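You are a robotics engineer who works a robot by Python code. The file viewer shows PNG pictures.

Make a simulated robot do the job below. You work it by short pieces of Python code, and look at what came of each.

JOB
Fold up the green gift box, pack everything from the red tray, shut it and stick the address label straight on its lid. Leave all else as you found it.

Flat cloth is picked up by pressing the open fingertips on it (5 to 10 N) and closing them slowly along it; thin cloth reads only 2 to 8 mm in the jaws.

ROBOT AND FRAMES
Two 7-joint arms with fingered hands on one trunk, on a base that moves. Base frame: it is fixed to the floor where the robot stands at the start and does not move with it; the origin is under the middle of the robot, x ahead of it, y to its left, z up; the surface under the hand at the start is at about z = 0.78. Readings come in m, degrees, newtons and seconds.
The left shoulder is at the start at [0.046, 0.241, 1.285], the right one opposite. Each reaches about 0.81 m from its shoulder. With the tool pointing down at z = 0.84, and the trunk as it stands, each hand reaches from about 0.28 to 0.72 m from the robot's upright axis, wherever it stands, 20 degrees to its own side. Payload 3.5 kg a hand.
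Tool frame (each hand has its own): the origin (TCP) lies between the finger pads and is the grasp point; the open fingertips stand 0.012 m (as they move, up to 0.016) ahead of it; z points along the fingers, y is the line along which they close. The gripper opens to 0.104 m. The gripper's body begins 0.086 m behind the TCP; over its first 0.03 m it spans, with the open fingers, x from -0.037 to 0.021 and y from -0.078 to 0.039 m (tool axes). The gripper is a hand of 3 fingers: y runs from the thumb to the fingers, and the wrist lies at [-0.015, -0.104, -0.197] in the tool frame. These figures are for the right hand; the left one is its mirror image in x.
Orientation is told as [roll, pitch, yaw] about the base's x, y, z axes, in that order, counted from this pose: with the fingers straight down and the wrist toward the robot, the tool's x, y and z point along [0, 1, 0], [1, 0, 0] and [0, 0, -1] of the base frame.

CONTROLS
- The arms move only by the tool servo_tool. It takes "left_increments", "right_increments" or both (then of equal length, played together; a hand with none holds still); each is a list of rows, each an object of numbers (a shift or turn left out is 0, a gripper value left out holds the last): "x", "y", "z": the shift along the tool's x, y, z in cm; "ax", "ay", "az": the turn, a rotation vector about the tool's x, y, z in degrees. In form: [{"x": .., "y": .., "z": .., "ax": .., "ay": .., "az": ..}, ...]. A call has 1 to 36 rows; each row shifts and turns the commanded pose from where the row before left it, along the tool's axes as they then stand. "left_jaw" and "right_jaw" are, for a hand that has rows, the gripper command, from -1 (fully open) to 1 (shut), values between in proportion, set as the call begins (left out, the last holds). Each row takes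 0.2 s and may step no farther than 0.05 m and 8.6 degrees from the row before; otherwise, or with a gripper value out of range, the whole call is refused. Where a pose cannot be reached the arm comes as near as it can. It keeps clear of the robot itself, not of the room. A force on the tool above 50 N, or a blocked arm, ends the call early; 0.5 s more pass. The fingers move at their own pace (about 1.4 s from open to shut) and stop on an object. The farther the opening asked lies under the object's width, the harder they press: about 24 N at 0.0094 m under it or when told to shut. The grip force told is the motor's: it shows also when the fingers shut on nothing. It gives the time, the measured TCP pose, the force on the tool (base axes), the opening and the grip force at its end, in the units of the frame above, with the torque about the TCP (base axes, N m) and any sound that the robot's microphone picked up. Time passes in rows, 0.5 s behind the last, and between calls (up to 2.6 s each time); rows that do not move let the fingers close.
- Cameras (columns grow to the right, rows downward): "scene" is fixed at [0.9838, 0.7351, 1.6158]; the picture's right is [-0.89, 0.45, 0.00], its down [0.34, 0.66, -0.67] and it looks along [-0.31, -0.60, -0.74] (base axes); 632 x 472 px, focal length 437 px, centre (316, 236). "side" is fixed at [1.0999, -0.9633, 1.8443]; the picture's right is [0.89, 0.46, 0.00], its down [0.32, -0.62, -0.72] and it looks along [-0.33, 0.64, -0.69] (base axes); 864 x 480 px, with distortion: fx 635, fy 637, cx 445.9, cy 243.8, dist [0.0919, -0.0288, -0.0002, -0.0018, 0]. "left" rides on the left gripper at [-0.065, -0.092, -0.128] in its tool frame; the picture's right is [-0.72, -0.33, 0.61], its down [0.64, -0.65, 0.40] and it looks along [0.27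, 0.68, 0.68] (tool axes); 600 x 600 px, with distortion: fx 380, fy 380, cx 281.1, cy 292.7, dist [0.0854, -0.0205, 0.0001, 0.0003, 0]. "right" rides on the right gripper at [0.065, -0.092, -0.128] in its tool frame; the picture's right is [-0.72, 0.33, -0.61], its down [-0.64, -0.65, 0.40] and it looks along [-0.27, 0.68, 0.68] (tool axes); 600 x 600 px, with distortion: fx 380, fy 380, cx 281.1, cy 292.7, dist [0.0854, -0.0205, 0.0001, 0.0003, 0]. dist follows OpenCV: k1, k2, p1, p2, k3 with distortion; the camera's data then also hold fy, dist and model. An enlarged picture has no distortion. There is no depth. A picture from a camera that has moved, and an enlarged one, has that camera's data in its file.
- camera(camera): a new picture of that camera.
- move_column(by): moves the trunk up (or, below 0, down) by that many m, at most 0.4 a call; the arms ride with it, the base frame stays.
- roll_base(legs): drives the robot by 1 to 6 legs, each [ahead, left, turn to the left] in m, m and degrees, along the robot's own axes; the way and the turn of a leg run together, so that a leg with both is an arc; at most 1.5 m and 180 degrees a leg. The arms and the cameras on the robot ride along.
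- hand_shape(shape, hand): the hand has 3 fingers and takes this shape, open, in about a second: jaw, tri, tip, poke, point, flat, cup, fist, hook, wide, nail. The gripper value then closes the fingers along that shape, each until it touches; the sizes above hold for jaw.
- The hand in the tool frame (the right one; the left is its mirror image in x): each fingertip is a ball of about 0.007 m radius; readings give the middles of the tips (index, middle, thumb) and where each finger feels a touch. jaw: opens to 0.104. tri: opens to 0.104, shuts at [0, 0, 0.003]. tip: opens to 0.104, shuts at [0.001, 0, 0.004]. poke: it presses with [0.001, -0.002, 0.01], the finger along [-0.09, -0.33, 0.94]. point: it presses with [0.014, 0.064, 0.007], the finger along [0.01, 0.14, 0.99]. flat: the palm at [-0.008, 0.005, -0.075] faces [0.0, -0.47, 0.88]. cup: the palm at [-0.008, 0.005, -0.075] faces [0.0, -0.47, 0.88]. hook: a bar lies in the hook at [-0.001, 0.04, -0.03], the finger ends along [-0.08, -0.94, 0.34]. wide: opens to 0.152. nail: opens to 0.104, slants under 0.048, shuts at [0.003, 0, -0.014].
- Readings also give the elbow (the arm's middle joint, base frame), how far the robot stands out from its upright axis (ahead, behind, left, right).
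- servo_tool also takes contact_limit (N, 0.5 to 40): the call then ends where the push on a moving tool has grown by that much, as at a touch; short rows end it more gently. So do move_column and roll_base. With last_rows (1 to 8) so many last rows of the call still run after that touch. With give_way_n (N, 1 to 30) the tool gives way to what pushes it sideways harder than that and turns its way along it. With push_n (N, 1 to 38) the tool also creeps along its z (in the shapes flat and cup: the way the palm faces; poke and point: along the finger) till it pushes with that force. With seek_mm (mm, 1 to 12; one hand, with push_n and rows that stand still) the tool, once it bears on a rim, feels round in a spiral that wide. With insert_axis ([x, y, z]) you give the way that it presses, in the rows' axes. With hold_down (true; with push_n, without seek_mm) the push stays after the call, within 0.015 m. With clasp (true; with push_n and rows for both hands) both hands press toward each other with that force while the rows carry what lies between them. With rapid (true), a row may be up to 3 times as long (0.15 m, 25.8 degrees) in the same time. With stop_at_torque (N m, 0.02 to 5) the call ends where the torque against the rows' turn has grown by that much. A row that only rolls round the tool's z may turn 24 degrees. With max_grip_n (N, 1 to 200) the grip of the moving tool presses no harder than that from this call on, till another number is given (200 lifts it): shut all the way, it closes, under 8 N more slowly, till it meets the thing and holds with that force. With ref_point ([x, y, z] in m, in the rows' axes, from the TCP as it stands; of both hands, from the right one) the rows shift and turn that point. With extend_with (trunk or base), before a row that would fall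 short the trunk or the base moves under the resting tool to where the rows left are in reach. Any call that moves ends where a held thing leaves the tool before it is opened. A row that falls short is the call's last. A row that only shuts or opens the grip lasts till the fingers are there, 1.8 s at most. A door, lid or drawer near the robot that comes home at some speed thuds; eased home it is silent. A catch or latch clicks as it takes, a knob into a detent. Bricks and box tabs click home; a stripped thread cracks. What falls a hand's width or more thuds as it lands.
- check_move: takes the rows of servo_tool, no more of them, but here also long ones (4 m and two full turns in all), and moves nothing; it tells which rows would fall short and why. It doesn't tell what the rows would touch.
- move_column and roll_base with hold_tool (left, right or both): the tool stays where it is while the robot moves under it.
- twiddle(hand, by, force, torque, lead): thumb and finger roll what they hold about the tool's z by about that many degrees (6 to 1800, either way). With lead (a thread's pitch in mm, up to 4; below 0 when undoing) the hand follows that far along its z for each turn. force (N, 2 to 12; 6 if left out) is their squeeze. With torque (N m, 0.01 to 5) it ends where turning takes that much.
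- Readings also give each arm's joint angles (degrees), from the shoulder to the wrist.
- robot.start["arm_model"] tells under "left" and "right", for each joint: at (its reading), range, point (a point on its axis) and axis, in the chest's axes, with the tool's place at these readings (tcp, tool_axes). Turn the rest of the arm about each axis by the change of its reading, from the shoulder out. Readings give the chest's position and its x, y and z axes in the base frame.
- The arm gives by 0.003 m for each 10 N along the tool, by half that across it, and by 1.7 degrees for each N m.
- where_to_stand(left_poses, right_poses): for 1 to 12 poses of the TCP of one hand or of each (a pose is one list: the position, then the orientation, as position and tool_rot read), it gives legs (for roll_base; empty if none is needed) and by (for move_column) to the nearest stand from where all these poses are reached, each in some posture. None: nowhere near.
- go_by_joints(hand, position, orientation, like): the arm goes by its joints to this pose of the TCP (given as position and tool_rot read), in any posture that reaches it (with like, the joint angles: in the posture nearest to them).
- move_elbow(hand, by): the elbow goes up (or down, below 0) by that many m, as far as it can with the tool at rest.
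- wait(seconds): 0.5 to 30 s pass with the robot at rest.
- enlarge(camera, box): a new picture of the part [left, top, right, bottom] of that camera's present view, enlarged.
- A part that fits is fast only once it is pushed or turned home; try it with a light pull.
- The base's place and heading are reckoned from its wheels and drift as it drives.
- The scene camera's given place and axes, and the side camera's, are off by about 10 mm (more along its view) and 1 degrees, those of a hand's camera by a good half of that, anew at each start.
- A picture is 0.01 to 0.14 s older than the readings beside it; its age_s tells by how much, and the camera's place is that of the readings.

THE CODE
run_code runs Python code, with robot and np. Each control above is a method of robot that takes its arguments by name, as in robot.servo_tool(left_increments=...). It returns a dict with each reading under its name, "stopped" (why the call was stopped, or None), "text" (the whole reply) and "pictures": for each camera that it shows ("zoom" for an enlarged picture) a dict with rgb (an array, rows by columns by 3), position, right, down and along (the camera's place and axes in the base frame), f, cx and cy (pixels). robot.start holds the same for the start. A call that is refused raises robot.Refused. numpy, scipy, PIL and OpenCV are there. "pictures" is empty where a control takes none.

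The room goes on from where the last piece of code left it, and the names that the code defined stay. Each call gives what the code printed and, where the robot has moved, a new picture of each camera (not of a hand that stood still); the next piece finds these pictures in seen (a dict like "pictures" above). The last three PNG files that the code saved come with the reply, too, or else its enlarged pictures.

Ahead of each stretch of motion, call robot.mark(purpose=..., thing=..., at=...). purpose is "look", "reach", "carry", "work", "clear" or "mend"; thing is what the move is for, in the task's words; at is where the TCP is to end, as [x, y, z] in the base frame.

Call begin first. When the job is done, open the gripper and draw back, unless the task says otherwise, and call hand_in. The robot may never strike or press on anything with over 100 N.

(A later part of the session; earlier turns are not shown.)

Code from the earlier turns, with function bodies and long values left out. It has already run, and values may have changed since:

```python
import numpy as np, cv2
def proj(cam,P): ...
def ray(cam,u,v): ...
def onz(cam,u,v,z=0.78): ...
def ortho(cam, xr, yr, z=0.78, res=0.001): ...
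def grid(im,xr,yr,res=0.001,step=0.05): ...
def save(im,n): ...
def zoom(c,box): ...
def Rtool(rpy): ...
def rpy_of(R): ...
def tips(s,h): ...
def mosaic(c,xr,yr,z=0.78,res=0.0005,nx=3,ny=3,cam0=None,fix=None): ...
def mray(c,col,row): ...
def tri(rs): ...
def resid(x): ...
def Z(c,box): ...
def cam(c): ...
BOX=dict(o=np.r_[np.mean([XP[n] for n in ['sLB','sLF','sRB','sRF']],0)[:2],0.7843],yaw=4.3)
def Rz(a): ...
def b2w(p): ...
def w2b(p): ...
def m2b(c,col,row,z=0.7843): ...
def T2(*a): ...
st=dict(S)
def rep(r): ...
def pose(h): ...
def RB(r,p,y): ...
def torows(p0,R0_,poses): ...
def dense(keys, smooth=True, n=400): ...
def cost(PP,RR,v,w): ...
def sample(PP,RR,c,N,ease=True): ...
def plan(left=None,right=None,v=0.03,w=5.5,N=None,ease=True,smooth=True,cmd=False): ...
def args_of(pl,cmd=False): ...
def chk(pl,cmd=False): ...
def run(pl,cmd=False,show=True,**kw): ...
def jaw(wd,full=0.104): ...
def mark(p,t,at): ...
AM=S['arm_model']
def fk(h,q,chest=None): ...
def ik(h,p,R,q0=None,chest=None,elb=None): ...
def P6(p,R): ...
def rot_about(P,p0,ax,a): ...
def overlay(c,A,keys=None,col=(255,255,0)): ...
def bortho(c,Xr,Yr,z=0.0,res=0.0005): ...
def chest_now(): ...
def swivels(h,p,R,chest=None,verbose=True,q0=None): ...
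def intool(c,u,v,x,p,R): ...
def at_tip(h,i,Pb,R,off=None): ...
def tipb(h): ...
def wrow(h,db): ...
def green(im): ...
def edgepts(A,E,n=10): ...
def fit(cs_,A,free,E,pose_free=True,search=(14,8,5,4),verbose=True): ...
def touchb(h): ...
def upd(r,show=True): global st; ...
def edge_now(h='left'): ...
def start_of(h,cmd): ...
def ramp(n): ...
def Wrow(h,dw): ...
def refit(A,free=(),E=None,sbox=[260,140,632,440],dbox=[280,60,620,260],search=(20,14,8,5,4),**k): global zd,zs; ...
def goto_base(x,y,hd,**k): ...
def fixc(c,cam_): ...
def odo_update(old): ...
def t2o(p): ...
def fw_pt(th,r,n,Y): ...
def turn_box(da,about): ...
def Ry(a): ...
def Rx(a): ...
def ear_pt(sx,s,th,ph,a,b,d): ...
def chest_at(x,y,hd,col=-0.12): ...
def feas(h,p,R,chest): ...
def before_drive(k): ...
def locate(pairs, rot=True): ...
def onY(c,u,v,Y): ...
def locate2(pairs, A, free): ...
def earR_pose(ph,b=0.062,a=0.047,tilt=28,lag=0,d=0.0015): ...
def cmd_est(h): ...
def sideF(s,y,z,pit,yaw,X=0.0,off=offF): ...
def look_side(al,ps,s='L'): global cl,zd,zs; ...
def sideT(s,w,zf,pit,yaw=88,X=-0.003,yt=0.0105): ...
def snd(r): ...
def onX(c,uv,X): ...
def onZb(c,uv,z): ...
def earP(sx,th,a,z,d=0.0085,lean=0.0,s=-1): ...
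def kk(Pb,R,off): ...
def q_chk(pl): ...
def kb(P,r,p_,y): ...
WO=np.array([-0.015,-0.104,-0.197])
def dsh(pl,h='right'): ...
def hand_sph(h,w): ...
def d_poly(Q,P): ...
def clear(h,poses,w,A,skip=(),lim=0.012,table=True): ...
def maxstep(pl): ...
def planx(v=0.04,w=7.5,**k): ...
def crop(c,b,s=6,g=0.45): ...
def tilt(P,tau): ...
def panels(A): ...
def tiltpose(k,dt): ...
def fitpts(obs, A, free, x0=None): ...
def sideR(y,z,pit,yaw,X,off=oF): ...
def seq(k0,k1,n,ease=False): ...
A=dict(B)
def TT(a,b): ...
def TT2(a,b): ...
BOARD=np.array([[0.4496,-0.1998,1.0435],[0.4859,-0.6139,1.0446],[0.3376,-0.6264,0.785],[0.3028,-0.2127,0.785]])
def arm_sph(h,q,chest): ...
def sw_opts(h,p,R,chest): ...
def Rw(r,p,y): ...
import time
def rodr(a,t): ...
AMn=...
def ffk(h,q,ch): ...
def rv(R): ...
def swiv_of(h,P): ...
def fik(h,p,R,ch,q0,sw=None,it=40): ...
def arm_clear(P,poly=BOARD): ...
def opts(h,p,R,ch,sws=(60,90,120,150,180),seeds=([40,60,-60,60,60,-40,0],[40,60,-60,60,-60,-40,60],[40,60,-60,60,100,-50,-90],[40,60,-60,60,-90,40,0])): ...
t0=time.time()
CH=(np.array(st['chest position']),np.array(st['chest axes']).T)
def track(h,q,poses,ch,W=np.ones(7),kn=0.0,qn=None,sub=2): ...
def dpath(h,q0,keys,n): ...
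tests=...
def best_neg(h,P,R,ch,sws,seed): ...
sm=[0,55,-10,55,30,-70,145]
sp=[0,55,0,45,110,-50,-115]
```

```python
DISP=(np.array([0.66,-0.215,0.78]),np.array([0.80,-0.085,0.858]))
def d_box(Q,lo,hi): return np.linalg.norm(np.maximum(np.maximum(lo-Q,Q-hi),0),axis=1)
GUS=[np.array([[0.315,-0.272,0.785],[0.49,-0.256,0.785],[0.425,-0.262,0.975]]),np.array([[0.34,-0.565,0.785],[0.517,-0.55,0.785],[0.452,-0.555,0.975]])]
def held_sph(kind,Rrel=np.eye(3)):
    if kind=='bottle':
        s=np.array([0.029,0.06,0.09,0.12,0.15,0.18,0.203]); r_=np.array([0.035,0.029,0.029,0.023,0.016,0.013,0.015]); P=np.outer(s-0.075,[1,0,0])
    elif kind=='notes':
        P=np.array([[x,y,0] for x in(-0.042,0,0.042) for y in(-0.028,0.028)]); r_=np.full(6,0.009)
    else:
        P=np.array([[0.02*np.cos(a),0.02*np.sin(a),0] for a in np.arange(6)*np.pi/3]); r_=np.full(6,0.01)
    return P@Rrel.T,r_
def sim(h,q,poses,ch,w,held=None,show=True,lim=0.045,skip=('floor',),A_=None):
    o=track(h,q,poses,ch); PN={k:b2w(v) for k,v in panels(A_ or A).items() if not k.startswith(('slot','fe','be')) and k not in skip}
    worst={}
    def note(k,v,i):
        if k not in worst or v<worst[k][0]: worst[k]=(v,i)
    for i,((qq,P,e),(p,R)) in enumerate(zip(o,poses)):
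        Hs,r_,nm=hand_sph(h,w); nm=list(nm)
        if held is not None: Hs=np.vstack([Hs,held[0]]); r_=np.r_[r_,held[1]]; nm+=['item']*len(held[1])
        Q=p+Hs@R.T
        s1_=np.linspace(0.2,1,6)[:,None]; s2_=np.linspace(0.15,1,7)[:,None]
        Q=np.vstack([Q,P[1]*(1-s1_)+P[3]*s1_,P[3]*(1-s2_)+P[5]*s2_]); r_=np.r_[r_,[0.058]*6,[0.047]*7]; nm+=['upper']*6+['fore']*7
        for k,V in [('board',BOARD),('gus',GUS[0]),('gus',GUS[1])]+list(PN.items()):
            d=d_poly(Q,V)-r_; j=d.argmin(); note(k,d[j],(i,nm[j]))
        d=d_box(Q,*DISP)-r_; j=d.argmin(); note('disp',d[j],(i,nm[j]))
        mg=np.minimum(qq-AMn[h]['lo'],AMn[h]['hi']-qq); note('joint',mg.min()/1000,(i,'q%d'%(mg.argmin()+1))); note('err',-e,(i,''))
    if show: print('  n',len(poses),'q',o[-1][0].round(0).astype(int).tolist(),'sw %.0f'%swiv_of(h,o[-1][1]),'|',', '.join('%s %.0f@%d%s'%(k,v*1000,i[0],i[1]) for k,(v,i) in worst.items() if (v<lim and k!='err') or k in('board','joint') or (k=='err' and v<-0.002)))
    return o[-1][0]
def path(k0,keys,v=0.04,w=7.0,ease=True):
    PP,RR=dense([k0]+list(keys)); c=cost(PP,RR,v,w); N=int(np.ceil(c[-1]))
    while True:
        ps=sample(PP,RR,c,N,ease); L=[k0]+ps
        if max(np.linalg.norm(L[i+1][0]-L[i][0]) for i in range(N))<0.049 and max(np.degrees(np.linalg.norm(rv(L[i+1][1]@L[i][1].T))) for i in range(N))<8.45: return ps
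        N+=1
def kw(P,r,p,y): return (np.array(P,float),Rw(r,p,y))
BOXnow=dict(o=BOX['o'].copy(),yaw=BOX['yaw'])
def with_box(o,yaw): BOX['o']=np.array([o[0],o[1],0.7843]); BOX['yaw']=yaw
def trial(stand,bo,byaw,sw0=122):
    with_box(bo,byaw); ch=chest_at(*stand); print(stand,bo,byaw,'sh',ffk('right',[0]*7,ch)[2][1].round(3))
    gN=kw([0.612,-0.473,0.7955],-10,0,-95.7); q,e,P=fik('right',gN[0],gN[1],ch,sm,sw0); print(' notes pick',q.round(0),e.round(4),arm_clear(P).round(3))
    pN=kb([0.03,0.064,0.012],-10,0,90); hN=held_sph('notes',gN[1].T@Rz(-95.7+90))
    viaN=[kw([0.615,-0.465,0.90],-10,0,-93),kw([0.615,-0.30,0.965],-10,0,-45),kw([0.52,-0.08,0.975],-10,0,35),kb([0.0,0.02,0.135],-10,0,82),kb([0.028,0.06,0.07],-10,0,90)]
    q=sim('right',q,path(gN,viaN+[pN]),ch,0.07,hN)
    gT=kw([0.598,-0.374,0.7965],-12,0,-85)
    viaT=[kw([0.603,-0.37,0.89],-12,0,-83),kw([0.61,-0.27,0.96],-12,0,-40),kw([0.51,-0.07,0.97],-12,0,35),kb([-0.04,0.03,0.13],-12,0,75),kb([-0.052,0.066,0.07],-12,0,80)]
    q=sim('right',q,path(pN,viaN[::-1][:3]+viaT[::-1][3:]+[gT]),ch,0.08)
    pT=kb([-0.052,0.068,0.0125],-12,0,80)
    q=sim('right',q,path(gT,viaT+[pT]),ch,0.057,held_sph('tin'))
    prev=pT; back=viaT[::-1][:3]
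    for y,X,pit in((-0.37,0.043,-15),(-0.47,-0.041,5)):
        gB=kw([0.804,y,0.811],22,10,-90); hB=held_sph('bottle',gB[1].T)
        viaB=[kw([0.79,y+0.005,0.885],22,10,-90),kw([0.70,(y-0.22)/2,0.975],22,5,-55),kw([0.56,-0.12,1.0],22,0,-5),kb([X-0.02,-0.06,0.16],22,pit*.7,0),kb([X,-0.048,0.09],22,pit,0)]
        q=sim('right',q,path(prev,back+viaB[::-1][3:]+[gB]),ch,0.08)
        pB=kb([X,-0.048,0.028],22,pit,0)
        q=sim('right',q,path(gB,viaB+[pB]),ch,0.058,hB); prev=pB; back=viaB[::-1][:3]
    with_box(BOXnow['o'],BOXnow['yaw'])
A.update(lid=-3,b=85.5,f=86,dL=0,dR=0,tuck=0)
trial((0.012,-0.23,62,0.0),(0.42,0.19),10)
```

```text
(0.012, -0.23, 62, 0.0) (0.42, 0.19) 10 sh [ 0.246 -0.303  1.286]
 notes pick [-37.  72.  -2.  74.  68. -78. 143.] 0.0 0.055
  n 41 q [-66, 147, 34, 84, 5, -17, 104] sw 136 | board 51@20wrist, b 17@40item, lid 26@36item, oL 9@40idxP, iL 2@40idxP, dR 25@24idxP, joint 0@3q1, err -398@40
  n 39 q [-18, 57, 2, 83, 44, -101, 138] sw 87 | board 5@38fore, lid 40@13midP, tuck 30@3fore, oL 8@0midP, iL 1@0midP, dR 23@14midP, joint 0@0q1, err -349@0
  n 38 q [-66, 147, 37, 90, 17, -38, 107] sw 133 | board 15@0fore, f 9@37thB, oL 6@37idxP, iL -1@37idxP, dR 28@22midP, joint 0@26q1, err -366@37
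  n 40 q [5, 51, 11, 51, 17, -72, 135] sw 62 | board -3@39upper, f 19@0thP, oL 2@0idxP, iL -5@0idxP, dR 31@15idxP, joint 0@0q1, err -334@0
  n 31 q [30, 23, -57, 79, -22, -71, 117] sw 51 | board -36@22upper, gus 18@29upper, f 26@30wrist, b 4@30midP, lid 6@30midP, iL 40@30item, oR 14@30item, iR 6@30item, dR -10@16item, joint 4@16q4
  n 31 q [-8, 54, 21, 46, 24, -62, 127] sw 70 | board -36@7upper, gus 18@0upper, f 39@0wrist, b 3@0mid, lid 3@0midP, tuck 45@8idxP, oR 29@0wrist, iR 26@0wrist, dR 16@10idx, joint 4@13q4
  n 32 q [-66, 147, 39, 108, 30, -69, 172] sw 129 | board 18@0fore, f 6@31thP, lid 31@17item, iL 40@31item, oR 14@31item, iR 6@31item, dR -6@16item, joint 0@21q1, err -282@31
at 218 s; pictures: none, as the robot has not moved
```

```python
def seedq(h,g,ch,sw,sd):
    q=sd
    for s in np.linspace(90,sw,4): q,e,P=fik(h,g[0],g[1],ch,q,s,it=25)
    return q,e,P
def trial(stand,bo,byaw,swN=135,swB=120,rb=22,pb_=10):
    with_box(bo,byaw); ch=chest_at(*stand); print(stand,bo,byaw,'sh',ffk('right',[0]*7,ch)[2][1].round(3))
    gN=kw([0.612,-0.473,0.7955],-10,0,-95.7); q,e,P=seedq('right',gN,ch,swN,sm); print(' notes pick',q.round(0),e.round(4),arm_clear(P).round(3))
    pN=kb([0.025,0.055,0.012],-10,0,90); hN=held_sph('notes',gN[1].T@Rz(-95.7+90))
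    viaN=[kw([0.62,-0.46,0.89],-10,0,-94),kw([0.63,-0.27,0.94],-10,0,-70),kw([0.54,-0.08,0.96],-10,0,5),kb([0.0,0.0,0.14],-10,0,72),kb([0.023,0.052,0.07],-10,0,90)]
    if e<1e-3: sim('right',q,path(gN,viaN+[pN]),ch,0.07,hN,lim=0.025)
    for y,X,pit in((-0.37,0.038,-18),(-0.47,-0.043,5)):
        gB=kw([0.80,y,0.811],rb,pb_,-90); hB=held_sph('bottle',gB[1].T)
        q,e,P=seedq('right',gB,ch,swB,sm); print(' bottle pick',q.round(0),e.round(4),arm_clear(P).round(3))
        viaB=[kw([0.79,y+0.005,0.885],rb,pb_,-90),kw([0.72,(y-0.15)/2,0.98],rb,8,-50),kw([0.55,-0.13,1.01],rb,5,5),kb([X-0.03,-0.06,0.16],rb,pit*.7,0),kb([X,-0.048,0.09],rb,pit,0)]
        pB=kb([X,-0.048,0.028],rb,pit,0)
        if e<1e-3: sim('right',q,path(gB,viaB+[pB]),ch,0.058,hB,lim=0.025)
    with_box(BOXnow['o'],BOXnow['yaw'])
trial((0.012,-0.21,48,0.0),(0.42,0.19),10,140,120,26,14)
trial((0.012,-0.22,55,0.0),(0.42,0.19),10,150,130,22,12)
trial((0.012,-0.20,42,-0.03),(0.42,0.19),10,145,125,28,14)
```

```text
(0.012, -0.21, 48, 0.0) (0.42, 0.19) 10 sh [ 0.221 -0.337  1.286]
 notes pick [  67.   71. -122.   68.   87.  -68.  144.] 0.0001 0.071
  n 42 q [-66, 147, 147, 2, 164, -115, -172] sw -158 | board 78@0fore, b 22@41item, oL 18@41idxP, iL 11@41idxP, dR 7@23idxP, joint 0@41q1, err -1082@41
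 bottle pick [ 57.  59. -95.  45.  62. -52. 159.] 0.0 0.074
  n 33 q [58, 14, -105, 69, -6, -69, 144] sw 88 | board 12@32upper, f 13@32wrist, b 11@32midP, lid 12@32midP, oR 1@32wrist, iR -1@32wrist, dR 16@17item, joint 9@3q7
 bottle pick [ 41.  66. -77.  42.  62. -45. 148.] 0.0 0.06
  n 34 q [48, 18, -84, 83, 6, -68, 128] sw 66 | board -6@32upper, f 4@33thP, oR 13@33item, iR 6@33item, dR 15@17item, joint 8@19q4
(0.012, -0.22, 55, 0.0) (0.42, 0.19) 10 sh [ 0.235 -0.321  1.286]
 notes pick [  71.   78. -133.   72.   92.  -62.  146.] 0.0001 0.083
  n 42 q [65, -4, -101, 14, 110, -23, -44] sw 95 | board 83@19wrist, b 22@41item, oL 18@41idxP, iL 11@41idxP, dR 7@23idxP, joint 12@41q4
 bottle pick [  56.   66. -101.   48.   71.  -51.  157.] 0.0001 0.096
  n 33 q [58, 19, -104, 73, -2, -75, 143] sw 90 | board 16@32upper, f 15@32wrist, b 12@32midP, lid 12@32midP, oR 10@32wrist, iR 6@32wrist, dR 16@17item, joint 6@18q4
 bottle pick [ 32.  72. -75.  44.  71. -45. 145.] 0.0001 0.081
  n 34 q [43, 22, -75, 86, 6, -74, 124] sw 61 | board -18@31upper, f 4@33thP, oR 13@33item, iR 6@33item, dR 15@17item, joint 5@19q4
(0.012, -0.2, 42, -0.03) (0.42, 0.19) 10 sh [ 0.213 -0.343  1.255]
 notes pick [  90.   65. -146.   72.   93.  -67.  144.] 0.0001 0.071
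  n 42 q [65, -20, -95, 2, 110, -31, -56] sw -97 | board 78@0fore, b 22@41item, oL 18@41idxP, iL 11@41idxP, dR 7@23idxP, joint 0@1q3, err -29@41
 bottle pick [  73.   57. -113.   52.   64.  -53.  164.] 0.0 0.071
  n 33 q [70, 9, -119, 75, 2, -70, 152] sw 102 | board 17@32upper, f 11@32wrist, b 11@32midP, lid 12@32midP, oR -3@32wrist, iR -5@32wrist, dR 16@17item, joint 6@3q7
 bottle pick [  62.   66. -101.   50.   63.  -46.  154.] 0.0001 0.057
  n 34 q [64, 15, -102, 88, 15, -68, 140] sw 83 | board -3@33upper, f 4@33thP, oR 13@33item, iR 6@33item, dR 15@17item, joint 8@20q4
at 218 s; pictures: none, as the robot has not moved
```

```python
import os; print(os.cpu_count())
def track1(h,q,poses,ch):
    m=AMn[h]; q=np.array(q,float); out=[]
    for p,R in poses:
        for _ in range(3):
            a,A_,P,Ax=ffk(h,q,ch); e=np.r_[p-a,0.2*rv(R@A_.T)]; J=np.vstack([np.cross(Ax,a-P).T,0.2*Ax.T])
            q=np.clip(q+np.degrees(J.T@np.linalg.solve(J@J.T+1e-5*np.eye(6),e)),m['lo'],m['hi'])
        out.append((q.copy(),P,np.linalg.norm(e)))
    return out
def cpath(keys,n):
    PP,RR=dense(keys,n=n); return list(zip(PP,RR.as_matrix()))[1:]
s1_=np.linspace(0.2,1,6)[:,None]; s2_=np.linspace(0.15,1,7)[:,None]; RA=np.r_[[0.058]*6,[0.047]*7]
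def score(q,keys,ch,w,held,PN):
    ps=cpath(keys,34); o=track1('right',q,ps,ch); Hs,r_,_=hand_sph('right',w); Hs=np.vstack([Hs[::2],Hs[-1:],held[0]]); r_=np.r_[r_[::2],r_[-1],held[1]]
    QH=np.array([p+Hs@R.T for p,R in ps]); QA=np.array([np.vstack([P[1]*(1-s1_)+P[3]*s1_,P[3]*(1-s2_)+P[5]*s2_]) for _,P,_ in o])
    Q=np.concatenate([QH,QA],1); rr=np.r_[r_,RA]; n=len(ps)
    D=lambda V,a=0,b=n:(d_poly(Q[a:b].reshape(-1,3),V).reshape(b-a,-1)-rr).min()
    qs=np.array([x[0] for x in o]); mg=np.minimum(qs-AMn['right']['lo'],AMn['right']['hi']-qs).min()
    L=sum(np.linalg.norm(ps[i+1][0]-ps[i][0]) for i in range(n-1))
    return dict(board=D(BOARD),dR=min(D(PN['dR']),D(PN['lid'],0,n-6),D(PN['tuck'])),wall=min(D(PN['oR'],0,n-6),D(PN['f'],0,n-6)),disp=(d_box(Q.reshape(-1,3),*DISP).reshape(n,-1)-rr).min(),mg=mg,err=max(x[2] for x in o),L=L,q=qs[-1],sw=swiv_of('right',o[-1][1]))
X0=dict(y0=-0.2,hd=54,by=0.19,byaw=10,swN=145,swB=135,swR=140,rb=22,pb=10,rN=-10,nx1=.63,ny1=-.27,nz1=.95,na1=-70,nx2=.52,ny2=-.08,nz2=.96,na2=5,bx1=.72,by1=-.28,bz1=.98,ba1=-50,bx2=.56,by2=-.13,bz2=1.01,ba2=5,br2=20,bp2=5)
SG=dict(y0=.02,hd=3,by=.01,byaw=4,swN=7,swB=7,swR=7,rb=3,pb=3,rN=2,nx1=.015,ny1=.02,nz1=.02,na1=10,nx2=.015,ny2=.02,nz2=.02,na2=10,bx1=.02,by1=.02,bz1=.02,ba1=10,bx2=.015,by2=.02,bz2=.02,ba2=8,br2=6,bp2=6)
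def keysN(x):
    gN=kw([0.612,-0.473,0.7955],x['rN'],0,-95.7)
    return [gN,kw([0.62,-0.462,0.88],x['rN'],0,-94),kw([x['nx1'],x['ny1'],x['nz1']],x['rN'],0,x['na1']),kw([x['nx2'],x['ny2'],x['nz2']],x['rN'],0,x['na2']),kb([0.0,0.01,0.135],x['rN'],0,75),kb([0.023,0.052,0.07],x['rN'],0,90),kb([0.025,0.055,0.012],x['rN'],0,90)]
def keysB(x,y,X,pit):
    rb,pb_=x['rb'],x['pb']
    return [kw([0.80,y,0.811],rb,pb_,-90),kw([0.79,y+0.005,0.88],rb,pb_,-90),kw([x['bx1'],x['by1']+(y+0.42)*0.4,x['bz1']],rb,pb_*.7,x['ba1']),kw([x['bx2'],x['by2'],x['bz2']],x['br2'],x['bp2'],x['ba2']),kb([X-0.015,-0.055,0.15],rb,pit*.7,0),kb([X,-0.046,0.085],rb,pit,0),kb([X,-0.046,0.028],rb,pit,0)]
def evalx(x,verbose=False):
    with_box((0.42,x['by']),x['byaw']); ch=chest_at(0.012,x['y0'],x['hd'],0.0); PN={k:b2w(v) for k,v in panels(A).items()}; c=0
    for ks,sw,w,kind in((keysN(x),x['swN'],0.07,'notes'),(keysB(x,-0.37,0.038,-18),x['swB'],0.058,'bottle'),(keysB(x,-0.47,-0.043,5),x['swR'],0.058,'bottle')):
        q,e,P=seedq('right',ks[0],ch,sw,sm); s=score(q,ks,ch,w,held_sph(kind,ks[0][1].T),PN)
        if verbose: print(q.round(0),round(e,4),{k:np.round(v,3) for k,v in s.items()})
        hinge=lambda v,t,sc:(max(0,t-v)/sc)**2
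        c+=hinge(s['board'],0.065,0.02)+hinge(s['dR'],0.04,0.015)+hinge(s['wall'],0.03,0.015)+hinge(s['disp'],0.04,0.015)+hinge(s['mg'],22,8)+min(50,(e/0.002)**2)+min(50,(max(0,s['err']-0.002)/0.003)**2)+s['L']*1.5
    c+=hinge(x['by'],0.2,0.03)+(max(0,abs(x['pb'])-14)/2)**2+(max(0,-x['rN']-13)/2)**2+(max(0,x['byaw']-20)/5)**2+(max(0,x['rb']-24)/3)**2
    with_box(BOXnow['o'],BOXnow['yaw']); return c
t0=time.time(); best=dict(X0); cb=evalx(best,True); print(cb,time.time()-t0)
rng=np.random.default_rng(0)
def optimise(T,sc=1.0):
    global best,cb
    t0=time.time(); n=0
    while time.time()-t0<T:
        x=dict(best); 
        for k in rng.choice(list(SG),size=rng.integers(2,7),replace=False): x[k]+=rng.normal()*SG[k]*sc
        c=evalx(x); n+=1
        if c<cb: best,cb=x,c
    print(n,cb,{k:round(float(v),3) for k,v in best.items()}); evalx(best,True)
optimise(100)
```

```text
2
[  55.   80. -113.   70.   87.  -64.  144.] 0.0002 {'board': np.float64(0.077), 'dR': np.float64(0.023), 'wall': np.float64(0.068), 'disp': np.float64(0.084), 'mg': np.float64(11.157), 'err': np.float64(0.001), 'L': np.float64(0.924), 'q': array([  68.287,    5.658, -109.476,   34.841,   92.196,  -18.476,
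        -16.325]), 'sw': np.float64(103.59)}
[  59.   65. -109.   46.   74.  -50.  156.] 0.0001 {'board': np.float64(0.03), 'dR': np.float64(0.01), 'wall': np.float64(0.053), 'disp': np.float64(0.097), 'mg': np.float64(6.534), 'err': np.float64(0.0), 'L': np.float64(0.848), 'q': array([  61.256,   19.982, -110.482,   76.866,    0.557,  -76.641,
        147.478]), 'sw': np.float64(95.485)}
[ 43.  71. -95.  41.  78. -41. 145.] 0.0001 {'board': np.float64(-0.006), 'dR': np.float64(0.011), 'wall': np.float64(0.055), 'disp': np.float64(0.108), 'mg': np.float64(5.548), 'err': np.float64(0.0), 'L': np.float64(0.944), 'q': array([ 51.768,  25.355, -89.239,  89.477,  11.337, -73.729, 133.619]), 'sw': np.float64(74.357)}
38.92136560306588 0.37906336784362793
254 5.0338454689285514 {'y0': -0.206, 'hd': 55.261, 'by': 0.205, 'byaw': 12.644, 'swN': 151.597, 'swB': 136.028, 'swR': 149.876, 'rb': 16.076, 'pb': 10.172, 'rN': -12.964, 'nx1': 0.661, 'ny1': -0.282, 'nz1': 0.936, 'na1': -64.544, 'nx2': 0.513, 'ny2': -0.061, 'nz2': 0.975, 'na2': 19.399, 'bx1': 0.792, 'by1': -0.268, 'bz1': 0.962, 'ba1': -66.368, 'bx2': 0.552, 'by2': -0.142, 'bz2': 0.953, 'ba2': -2.606, 'br2': -6.888, 'bp2': 16.88}
[  66.   78. -129.   67.   96.  -62.  139.] 0.0001 {'board': np.float64(0.084), 'dR': np.float64(0.039), 'wall': np.float64(0.075), 'disp': np.float64(0.072), 'mg': np.float64(17.726), 'err': np.float64(0.003), 'L': np.float64(0.96), 'q': array([ 6.69380e+01,  2.00000e-02, -1.10037e+02,  2.34780e+01,
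        1.05364e+02, -1.86920e+01, -3.26000e+01]), 'sw': np.float64(104.872)}
[  59.   64. -109.   39.   85.  -52.  143.] 0.0 {'board': np.float64(0.064), 'dR': np.float64(0.032), 'wall': np.float64(0.038), 'disp': np.float64(0.051), 'mg': np.float64(20.519), 'err': np.float64(0.0), 'L': np.float64(0.898), 'q': array([  66.379,   15.059, -116.177,   70.745,   10.791,  -74.602,
        144.225]), 'sw': np.float64(102.459)}
[  50.   68. -111.   32.  100.  -42.  128.] 0.0001 {'board': np.float64(0.065), 'dR': np.float64(0.053), 'wall': np.float64(0.036), 'disp': np.float64(0.049), 'mg': np.float64(19.793), 'err': np.float64(0.002), 'L': np.float64(0.985), 'q': array([  68.164,   20.169, -108.985,   83.525,   27.856,  -69.083,
        138.891]), 'sw': np.float64(95.015)}
at 218 s; pictures: none, as the robot has not moved
```

```python
np.set_printoptions(suppress=True,linewidth=170)
optimise(170,0.8)
```

```text
408 4.525470644389005 {'y0': -0.206, 'hd': 55.261, 'by': 0.203, 'byaw': 13.568, 'swN': 151.434, 'swB': 138.246, 'swR': 150.864, 'rb': 16.076, 'pb': 11.977, 'rN': -12.864, 'nx1': 0.666, 'ny1': -0.282, 'nz1': 0.945, 'na1': -50.372, 'nx2': 0.502, 'ny2': -0.044, 'nz2': 0.961, 'na2': 23.853, 'bx1': 0.795, 'by1': -0.289, 'bz1': 0.981, 'ba1': -69.403, 'bx2': 0.535, 'by2': -0.135, 'bz2': 0.953, 'ba2': -9.113, 'br2': -9.532, 'bp2': 14.94}
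[  66.   78. -129.   68.   96.  -62.  139.] 0.0001 {'board': np.float64(0.076), 'dR': np.float64(0.043), 'wall': np.float64(0.069), 'disp': np.float64(0.08), 'mg': np.float64(18.869), 'err': np.float64(0.002), 'L': np.float64(0.963), 'q': array([  67.059,    0.989, -109.435,   25.152,  104.605,  -18.718,  -32.918]), 'sw': np.float64(104.093)}
[  60.   64. -112.   40.   88.  -50.  142.] 0.0 {'board': np.float64(0.069), 'dR': np.float64(0.038), 'wall': np.float64(0.03), 'disp': np.float64(0.051), 'mg': np.float64(21.33), 'err': np.float64(0.0), 'L': np.float64(0.913), 'q': array([  67.814,   15.08 , -118.84 ,   71.54 ,   11.704,  -73.768,  145.689]), 'sw': np.float64(105.332)}
[  50.   68. -111.   32.  104.  -41.  126.] 0.0001 {'board': np.float64(0.064), 'dR': np.float64(0.054), 'wall': np.float64(0.032), 'disp': np.float64(0.048), 'mg': np.float64(20.685), 'err': np.float64(0.002), 'L': np.float64(0.994), 'q': array([  68.229,   20.9  , -109.171,   84.305,   27.422,  -68.559,  138.414]), 'sw': np.float64(95.295)}
at 218 s; pictures: none, as the robot has not moved
```

```python
optimise(170,0.45)
```

```text
413 4.019578830378204 {'y0': -0.203, 'hd': 55.204, 'by': 0.199, 'byaw': 18.132, 'swN': 149.454, 'swB': 140.338, 'swR': 155.115, 'rb': 16.076, 'pb': 11.74, 'rN': -12.404, 'nx1': 0.656, 'ny1': -0.274, 'nz1': 0.933, 'na1': -43.042, 'nx2': 0.517, 'ny2': -0.047, 'nz2': 0.933, 'na2': 23.052, 'bx1': 0.743, 'by1': -0.302, 'bz1': 0.925, 'ba1': -65.087, 'bx2': 0.544, 'by2': -0.108, 'bz2': 0.962, 'ba2': -10.832, 'br2': -10.205, 'bp2': 16.825}
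[  61.   79. -123.   68.   93.  -63.  140.] 0.0001 {'board': np.float64(0.067), 'dR': np.float64(0.044), 'wall': np.float64(0.052), 'disp': np.float64(0.063), 'mg': np.float64(22.766), 'err': np.float64(0.002), 'L': np.float64(0.94), 'q': array([  66.982,    3.628, -106.766,   29.026,  106.996,  -19.776,  -40.65 ]), 'sw': np.float64(101.424)}
[  61.   64. -115.   40.   90.  -49.  142.] 0.0 {'board': np.float64(0.068), 'dR': np.float64(0.039), 'wall': np.float64(0.038), 'disp': np.float64(0.046), 'mg': np.float64(22.219), 'err': np.float64(0.0), 'L': np.float64(0.82), 'q': array([  68.739,   17.693, -120.411,   74.387,    8.671,  -70.567,  145.408]), 'sw': np.float64(107.545)}
[  52.   68. -117.   31.  108.  -40.  125.] 0.0001 {'board': np.float64(0.076), 'dR': np.float64(0.042), 'wall': np.float64(0.038), 'disp': np.float64(0.045), 'mg': np.float64(22.114), 'err': np.float64(0.002), 'L': np.float64(0.908), 'q': array([  71.38 ,   22.979, -114.229,   87.19 ,   27.241,  -64.228,  138.581]), 'sw': np.float64(100.859)}
at 218 s; pictures: none, as the robot has not moved
```

```python
best.update(byaw=15,by=0.2); STAND=(0.012,-0.203,55.2); evalx(best,True)
# present box pose from the right hand's contacts and cameras
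z4=Z('side',[340,60,520,200]); cr=cam('right'); cl=cam('left')
save(overlay(z4,A,keys=['f','b','oR','oL','lid']),'a.png'); save(overlay(cr,A,keys=['oR']),'b.png')
ch1=chest_at(*STAND,0.0)
with_box((0.42,0.2),15); kN=keysN(best); with_box(BOXnow['o'],BOXnow['yaw'])
qN,e,P=seedq('right',kN[0],ch1,150,sm)
trav=kw([0.52,-0.075,1.02],-12,0,20)
o=track('right',qN,path(kN[0],[kN[1],kN[2],trav]),ch1); qT=o[-1][0]; print('travel q',qT.round(0),swiv_of('right',o[-1][1]),o[-1][1][3])
pT0,RT0,PT0,_=ffk('right',qT,CH); print('travel pose now',pT0.round(3),rpy_of(RT0).round(1),'elbow',PT0[3].round(3))
p,R=pose('right')
ksR=[(p+[0,0,0.10],Rw(0,-6,86)),kw([0.365,0.14,0.915],-5,0,45),(pT0,RT0)]
psR=path((p,R),ksR); with_box((0.42,0.2),15); sim('right',st['right_joint angles'],psR[8:],CH,0.03); with_box(BOXnow['o'],BOXnow['yaw'])
print(q_chk({'right':psR}),dsh({'right':psR}))
```

```text
[  61.   79. -123.   68.   93.  -63.  140.] 0.0001 {'board': np.float64(0.067), 'dR': np.float64(0.032), 'wall': np.float64(0.052), 'disp': np.float64(0.063), 'mg': np.float64(22.779), 'err': np.float64(0.001), 'L': np.float64(0.941), 'q': array([  67.562,    3.54 , -109.017,   29.761,  102.094,  -18.511,  -31.33 ]), 'sw': np.float64(103.499)}
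[  61.   64. -115.   40.   90.  -49.  142.] 0.0 {'board': np.float64(0.072), 'dR': np.float64(0.028), 'wall': np.float64(0.037), 'disp': np.float64(0.046), 'mg': np.float64(22.218), 'err': np.float64(0.0), 'L': np.float64(0.82), 'q': array([  68.904,   16.047, -120.906,   73.523,   11.35 ,  -73.079,  146.834]), 'sw': np.float64(107.551)}
[  52.   68. -117.   31.  108.  -40.  125.] 0.0001 {'board': np.float64(0.078), 'dR': np.float64(0.031), 'wall': np.float64(0.039), 'disp': np.float64(0.045), 'mg': np.float64(22.092), 'err': np.float64(0.002), 'L': np.float64(0.912), 'q': array([  71.459,   21.246, -114.383,   86.199,   28.597,  -66.366,  141.202]), 'sw': np.float64(100.583)}
travel q [  93.   66. -104.  132.   45.  -98.  100.] 97.0089683722272 [ 0.53705405 -0.32980119  1.27530632]
travel pose now [0.324 0.06  0.867] [-15.    4.1 -40.5] elbow [ 0.135 -0.082  1.139]
  n 18 q [33, 53, -34, 132, 23, -115, 70] sw 61 | board 219@17midP, f -4@15idx, oR 7@17idx, iR 4@16idx, joint 0@15q6, err -15@17
every row is in reach [0.402 0.393 0.384 0.376 0.366 0.355 0.345 0.336 0.329 0.323 0.315 0.305 0.296 0.289 0.283 0.279 0.276 0.275 0.276 0.277 0.278 0.28  0.283 0.285 0.287 0.289]
at 218 s; pictures: scene, side, a.png, b.png
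```

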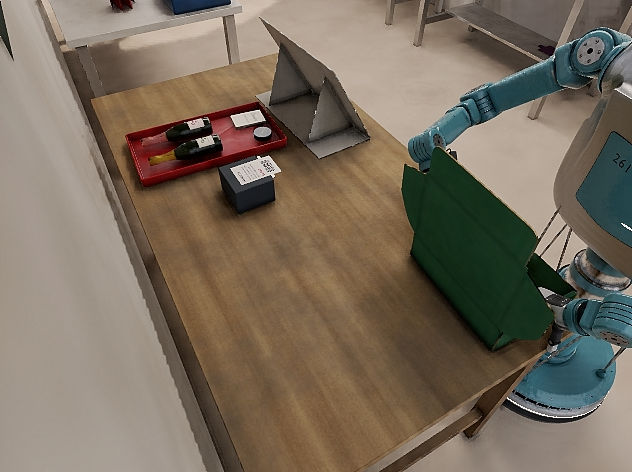

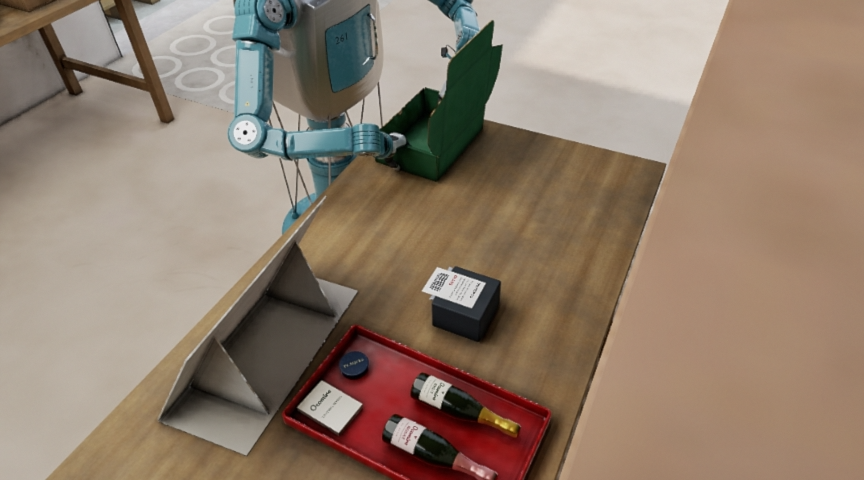

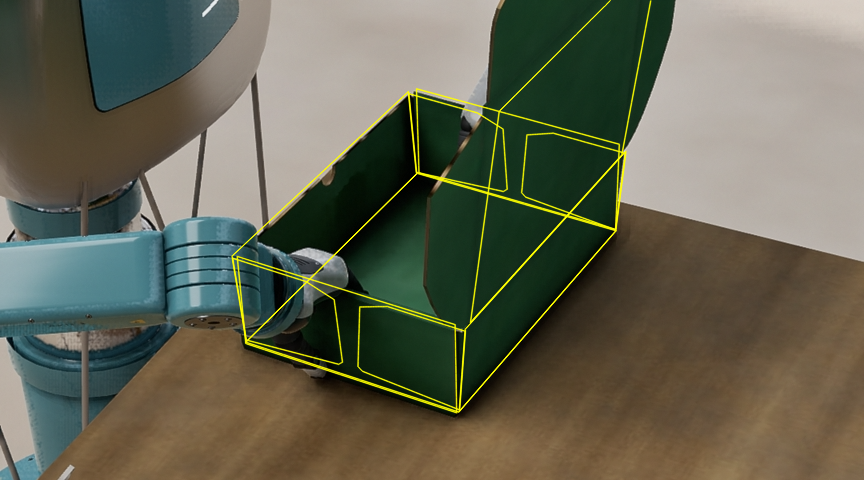

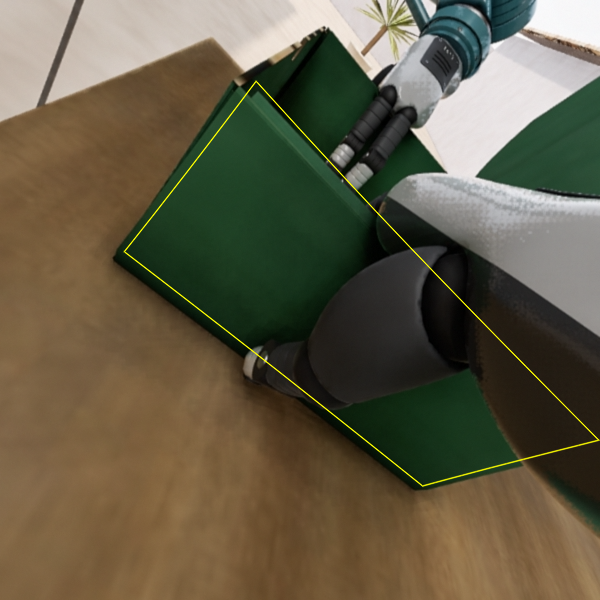

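```python
BOX['o']=BOX['o']+Rz(BOX['yaw'])@np.array([0,-0.0025,0]); BOXnow=dict(o=BOX['o'].copy(),yaw=BOX['yaw'])
kL=kb([0.0,0.1405,0.024],0,-2,-88.8); kR=kb([-0.023,-0.143,0.03],0,-7,88.7)
pl={'left':plan(left=[kL],N=3,ease=False)['left'],'right':plan(right=[kR],N=3,ease=False)['right']}
mark('reach','left wall of the gift box',kL[0])
r=run(pl,right_jaw=jaw(0.035),max_grip_n=200)
r=robot.servo_tool(left_increments=[{}],left_jaw=1); upd(r); print(tipb('left'),touchb('left'))
mark('clear','right wall of the gift box',pose('right')[0]+[0,0,0.12])
r=robot.move_column(by=0.12,hold_tool='left'); upd(r); print(tipb('left'),tipb('right'))
z4=Z('side',[340,40,540,200]); save(overlay(z4,A,keys=['f','b','oR','oL','lid']),'a.png')
```

```text
t 219.9 stopped: None
  left [0.3767, 0.5197, 0.8068] box [-0.0011  0.1442  0.0225] [-0.5, -1.4, -90.2] F [0.1, 0.5, -0.1] w 0.1038 g 0.1 q [46.3, 44.4, -54.0, 110.8, 77.1, -64.6, -36.2]
  right [0.3476, 0.2329, 0.8113] box [-0.024  -0.1432  0.027 ] [0.6, -6.5, 87.3] F [-0.8, -0.2, 0.1] w 0.0349 g 0.0 q [32.7, 43.5, -32.2, 106.2, 86.1, -77.2, -58.0]
   left joints allow a turn about the tool's z of [170.0, -130.0]
   right joints allow a turn about the tool's z of [140.0, -150.0]
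t 224.9 stopped: None
  left [0.3772, 0.5204, 0.8061] box [-0.0006  0.1449  0.0218] [-0.6, -1.6, -90.2] F [0.6, -0.5, 0.0] w 0.005 g 24.0 q [46.0, 44.5, -53.9, 111.0, 77.1, -64.3, -36.2]
  right [0.3476, 0.2329, 0.811] box [-0.024  -0.1432  0.0267] [0.7, -6.3, 87.2] F [0.5, 0.0, -0.3] w 0.0345 g 0.2 q [32.6, 43.5, -32.2, 106.2, 86.1, -77.2, -58.0]
   left_mean force [0.11, 0.09, -0.01]
   left_touch [[-0.0056, 0.0025, 0.0052], [0.011, 0.0031, 0.0012], [-0.0001, -0.0071, 0.002]]
   right_mean force [0.01, 0.11, 0.01]
   left joints allow a turn about the tool's z of [170.0, -130.0]
[[-0.0057  0.1383  0.0171]
 [ 0.0108  0.1371  0.0207]
 [-0.0004  0.1561  0.0191]] [array([-0.0062,  0.1422,  0.0167]), array([0.0105, 0.142 , 0.0206]), array([-0.0008,  0.1519,  0.0196])]
t 227.2 stopped: None
  left [0.3774, 0.5206, 0.806] box [-0.0004  0.1451  0.0217] [-0.5, -1.4, -90.1] F [-0.2, -0.1, 0.0] w 0.0049 g 23.7 q [37.8, 34.7, -59.9, 84.4, 79.5, -53.6, -56.9]
  right [0.3463, 0.2305, 0.9306] box [-0.0252 -0.1456  0.1463] [0.7, -6.3, 87.2] F [-0.2, 0.6, -0.2] w 0.0345 g 0.1 q [32.9, 40.3, -34.1, 98.0, 86.6, -78.8, -61.3]
   left_touch [[-0.007, 0.0023, 0.0046], [0.0113, 0.003, 0.0013], [-0.0007, -0.0068, 0.0016]]
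[[-0.0075  0.1387  0.0168]
 [ 0.0111  0.1373  0.0206]
 [-0.0012  0.1574  0.0194]] [[-0.0309 -0.1202  0.1446]
 [-0.0131 -0.1208  0.1443]
 [-0.0252 -0.1709  0.1402]]
at 227 s; pictures: scene, right, left, side, a.png
```

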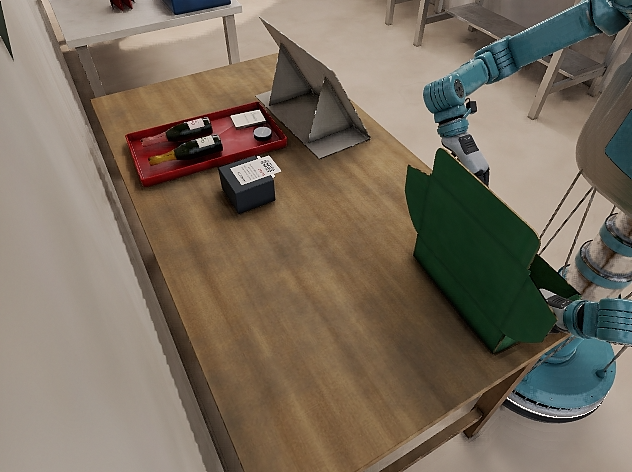

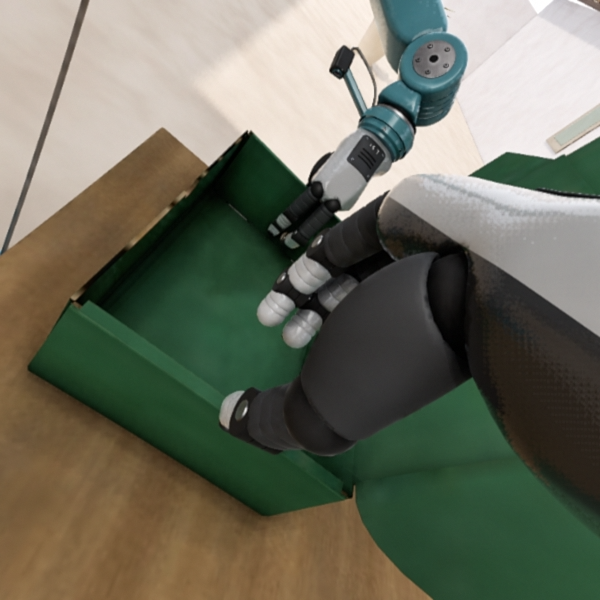

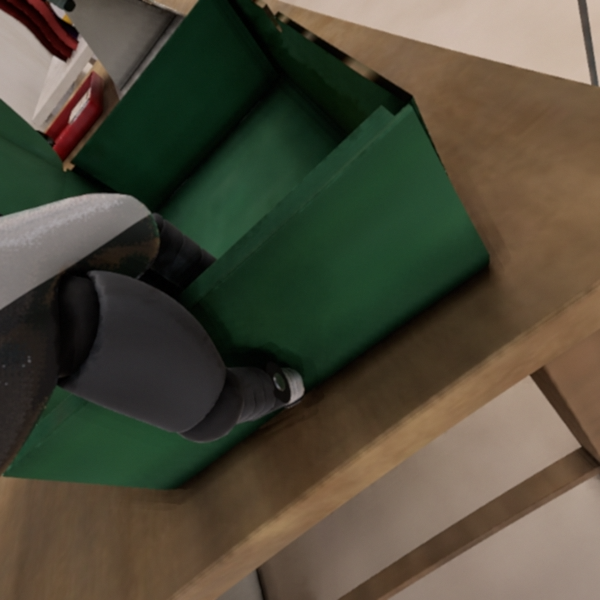

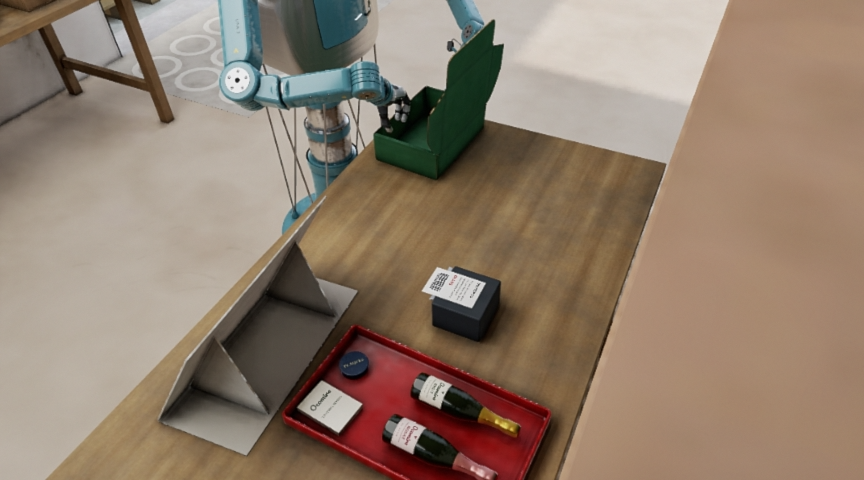

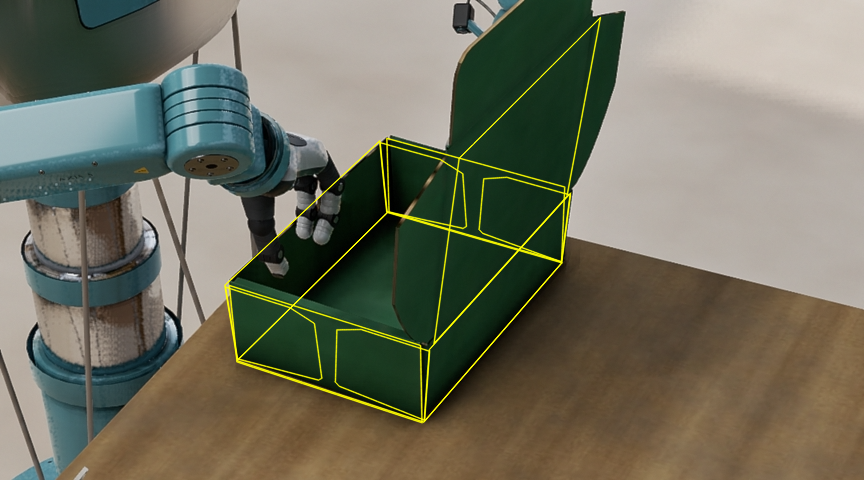

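```python
BOX['o']=BOX['o']+Rz(BOX['yaw'])@np.array([0,0.006,0]); BOXnow=dict(o=BOX['o'].copy(),yaw=BOX['yaw'])
CH=(np.array(st['chest position']),np.array(st['chest axes']).T); print(CH[0],chest_at(*st['robot x, y, heading'],0.0)[0])
trav=kw([0.53,-0.075,0.985],-12,0,20)
o=track('right',qN,path(kN[0],[kN[1],kN[2],trav]),ch1); qT=o[-1][0]; print('travel q',qT.round(0),swiv_of('right',o[-1][1]),o[-1][1][3])
pT0,RT0,PT0,_=ffk('right',qT,CH); print('travel pose now',pT0.round(3),rpy_of(RT0).round(1),'elbow',PT0[3].round(3))
p,R=pose('right')
psR=path((p,R),[kw([0.355,0.14,0.965],-5,-2,30),(pT0,RT0)],w=7.3); n=len(psR)
pl_,Rl=pose('left'); rel=w2b(pl_); Rrel=Rz(-BOX['yaw'])@Rl; psL=[]; boxes=[]
us=np.r_[np.zeros(n-15),np.cumsum(ramp(15))]
for u in us:
    with_box(BOXnow['o'][:2]*(1-u)+np.array([0.42,0.2])*u,BOXnow['yaw']*(1-u)+15*u); psL.append((b2w(rel),Rz(BOX['yaw'])@Rrel))
    i=len(psL)-1; clear('right',[psR[i]],0.035,A,lim=0.03)
with_box(BOXnow['o'],BOXnow['yaw'])
pl={'left':psL,'right':psR}; print(n,q_chk(pl),maxstep(pl),dsh(pl))
sim('right',st['right_joint angles'],psR,CH,0.035,lim=0.0); sim('left',st['left_joint angles'],psL,CH,0.01,lim=-1)
```

```text
[-0.0179  0.436   1.287 ] [-0.01830495  0.43458887  1.2875    ]
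travel q [  89.   65. -107.  128.   40.  -93.  101.] 99.3784049471054 [ 0.5365815  -0.32803983  1.26387968]
travel pose now [0.324 0.051 0.984] [-12.    0.  -40.4] elbow [ 0.107 -0.079  1.263]
23 every row is in reach {'left_increments': (np.float64(2.23), np.float64(1.94)), 'right_increments': (np.float64(1.22), np.float64(8.39))} [0.419 0.413 0.407 0.399 0.391 0.381 0.37  0.357 0.345 0.332 0.321 0.313 0.306 0.301 0.297 0.296 0.296 0.297 0.298 0.3   0.302 0.304 0.306]
  n 23 q [18, 40, -19, 128, 7, -114, 54] sw 46 | board 216@22midP, joint 1@22q6
  n 23 q [41, 8, -64, 72, 49, -48, -20] sw 45 | board 489@22idxP, joint 31@22q2
at 227 s; pictures: scene, side
```

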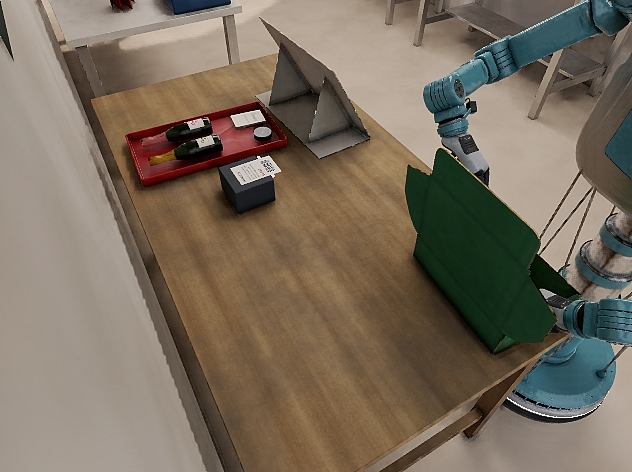

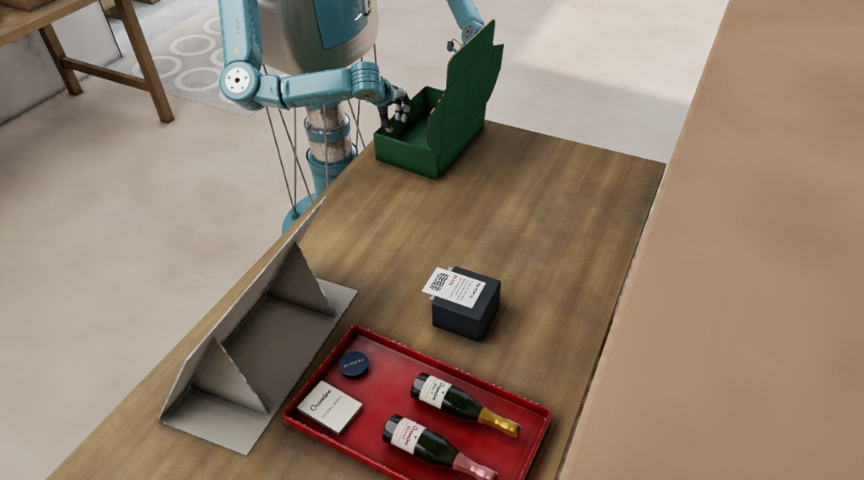

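```python
mark('carry','green gift box, well onto the table',psL[-1][0])
r=run(pl,right_jaw=jaw(0.085)); with_box((0.42,0.2),15)
print(snd(r),tipb('left'),touchb('left'),st['right_elbow'])
z4=Z('side',[350,40,590,260]); save(overlay(z4,A,keys=['f','b','oR','oL','lid']),'a.png')
z5=Z('scene',[360,110,600,340]); save(overlay(z5,A,keys=['f','b','oR','oL','lid','d','tuck']),'b.png')
```

```text
t 232.2 stopped: None
  left [0.3838, 0.3323, 0.8074] box [ 0.0101 -0.049   0.0231] [-0.6, -1.4, -73.7] F [-0.2, 0.4, 0.6] w 0.0049 g 23.4 q [40.4, 7.3, -63.6, 71.8, 48.2, -48.3, -20.0]
  right [0.3244, 0.0523, 0.9844] box [-0.0433 -0.3302  0.2001] [-11.7, 0.1, -40.3] F [-0.2, 0.2, -0.4] w 0.0853 g 0.0 q [18.8, 40.1, -19.5, 128.2, 7.1, -114.1, 54.4]
   left_touch [[-0.0057, 0.0012, 0.0044], [0.0102, 0.0025, 0.0012], [-0.0012, -0.0077, 0.003]]
   left joints allow a turn about the tool's z of [50.0, -60.0]
   right joints allow a turn about the tool's z of [0.0, -250.0]
[] [[-0.0076  0.1315  0.019 ]
 [ 0.0091  0.1303  0.0223]
 [-0.0008  0.1483  0.0207]] [array([-0.0064,  0.1357,  0.0188]), array([0.0095, 0.1349, 0.0219]), array([-0.0021,  0.1448,  0.0199])] [0.0476, 0.003, 1.065]
at 232 s; pictures: scene, right, left, side, a.png, b.png
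```

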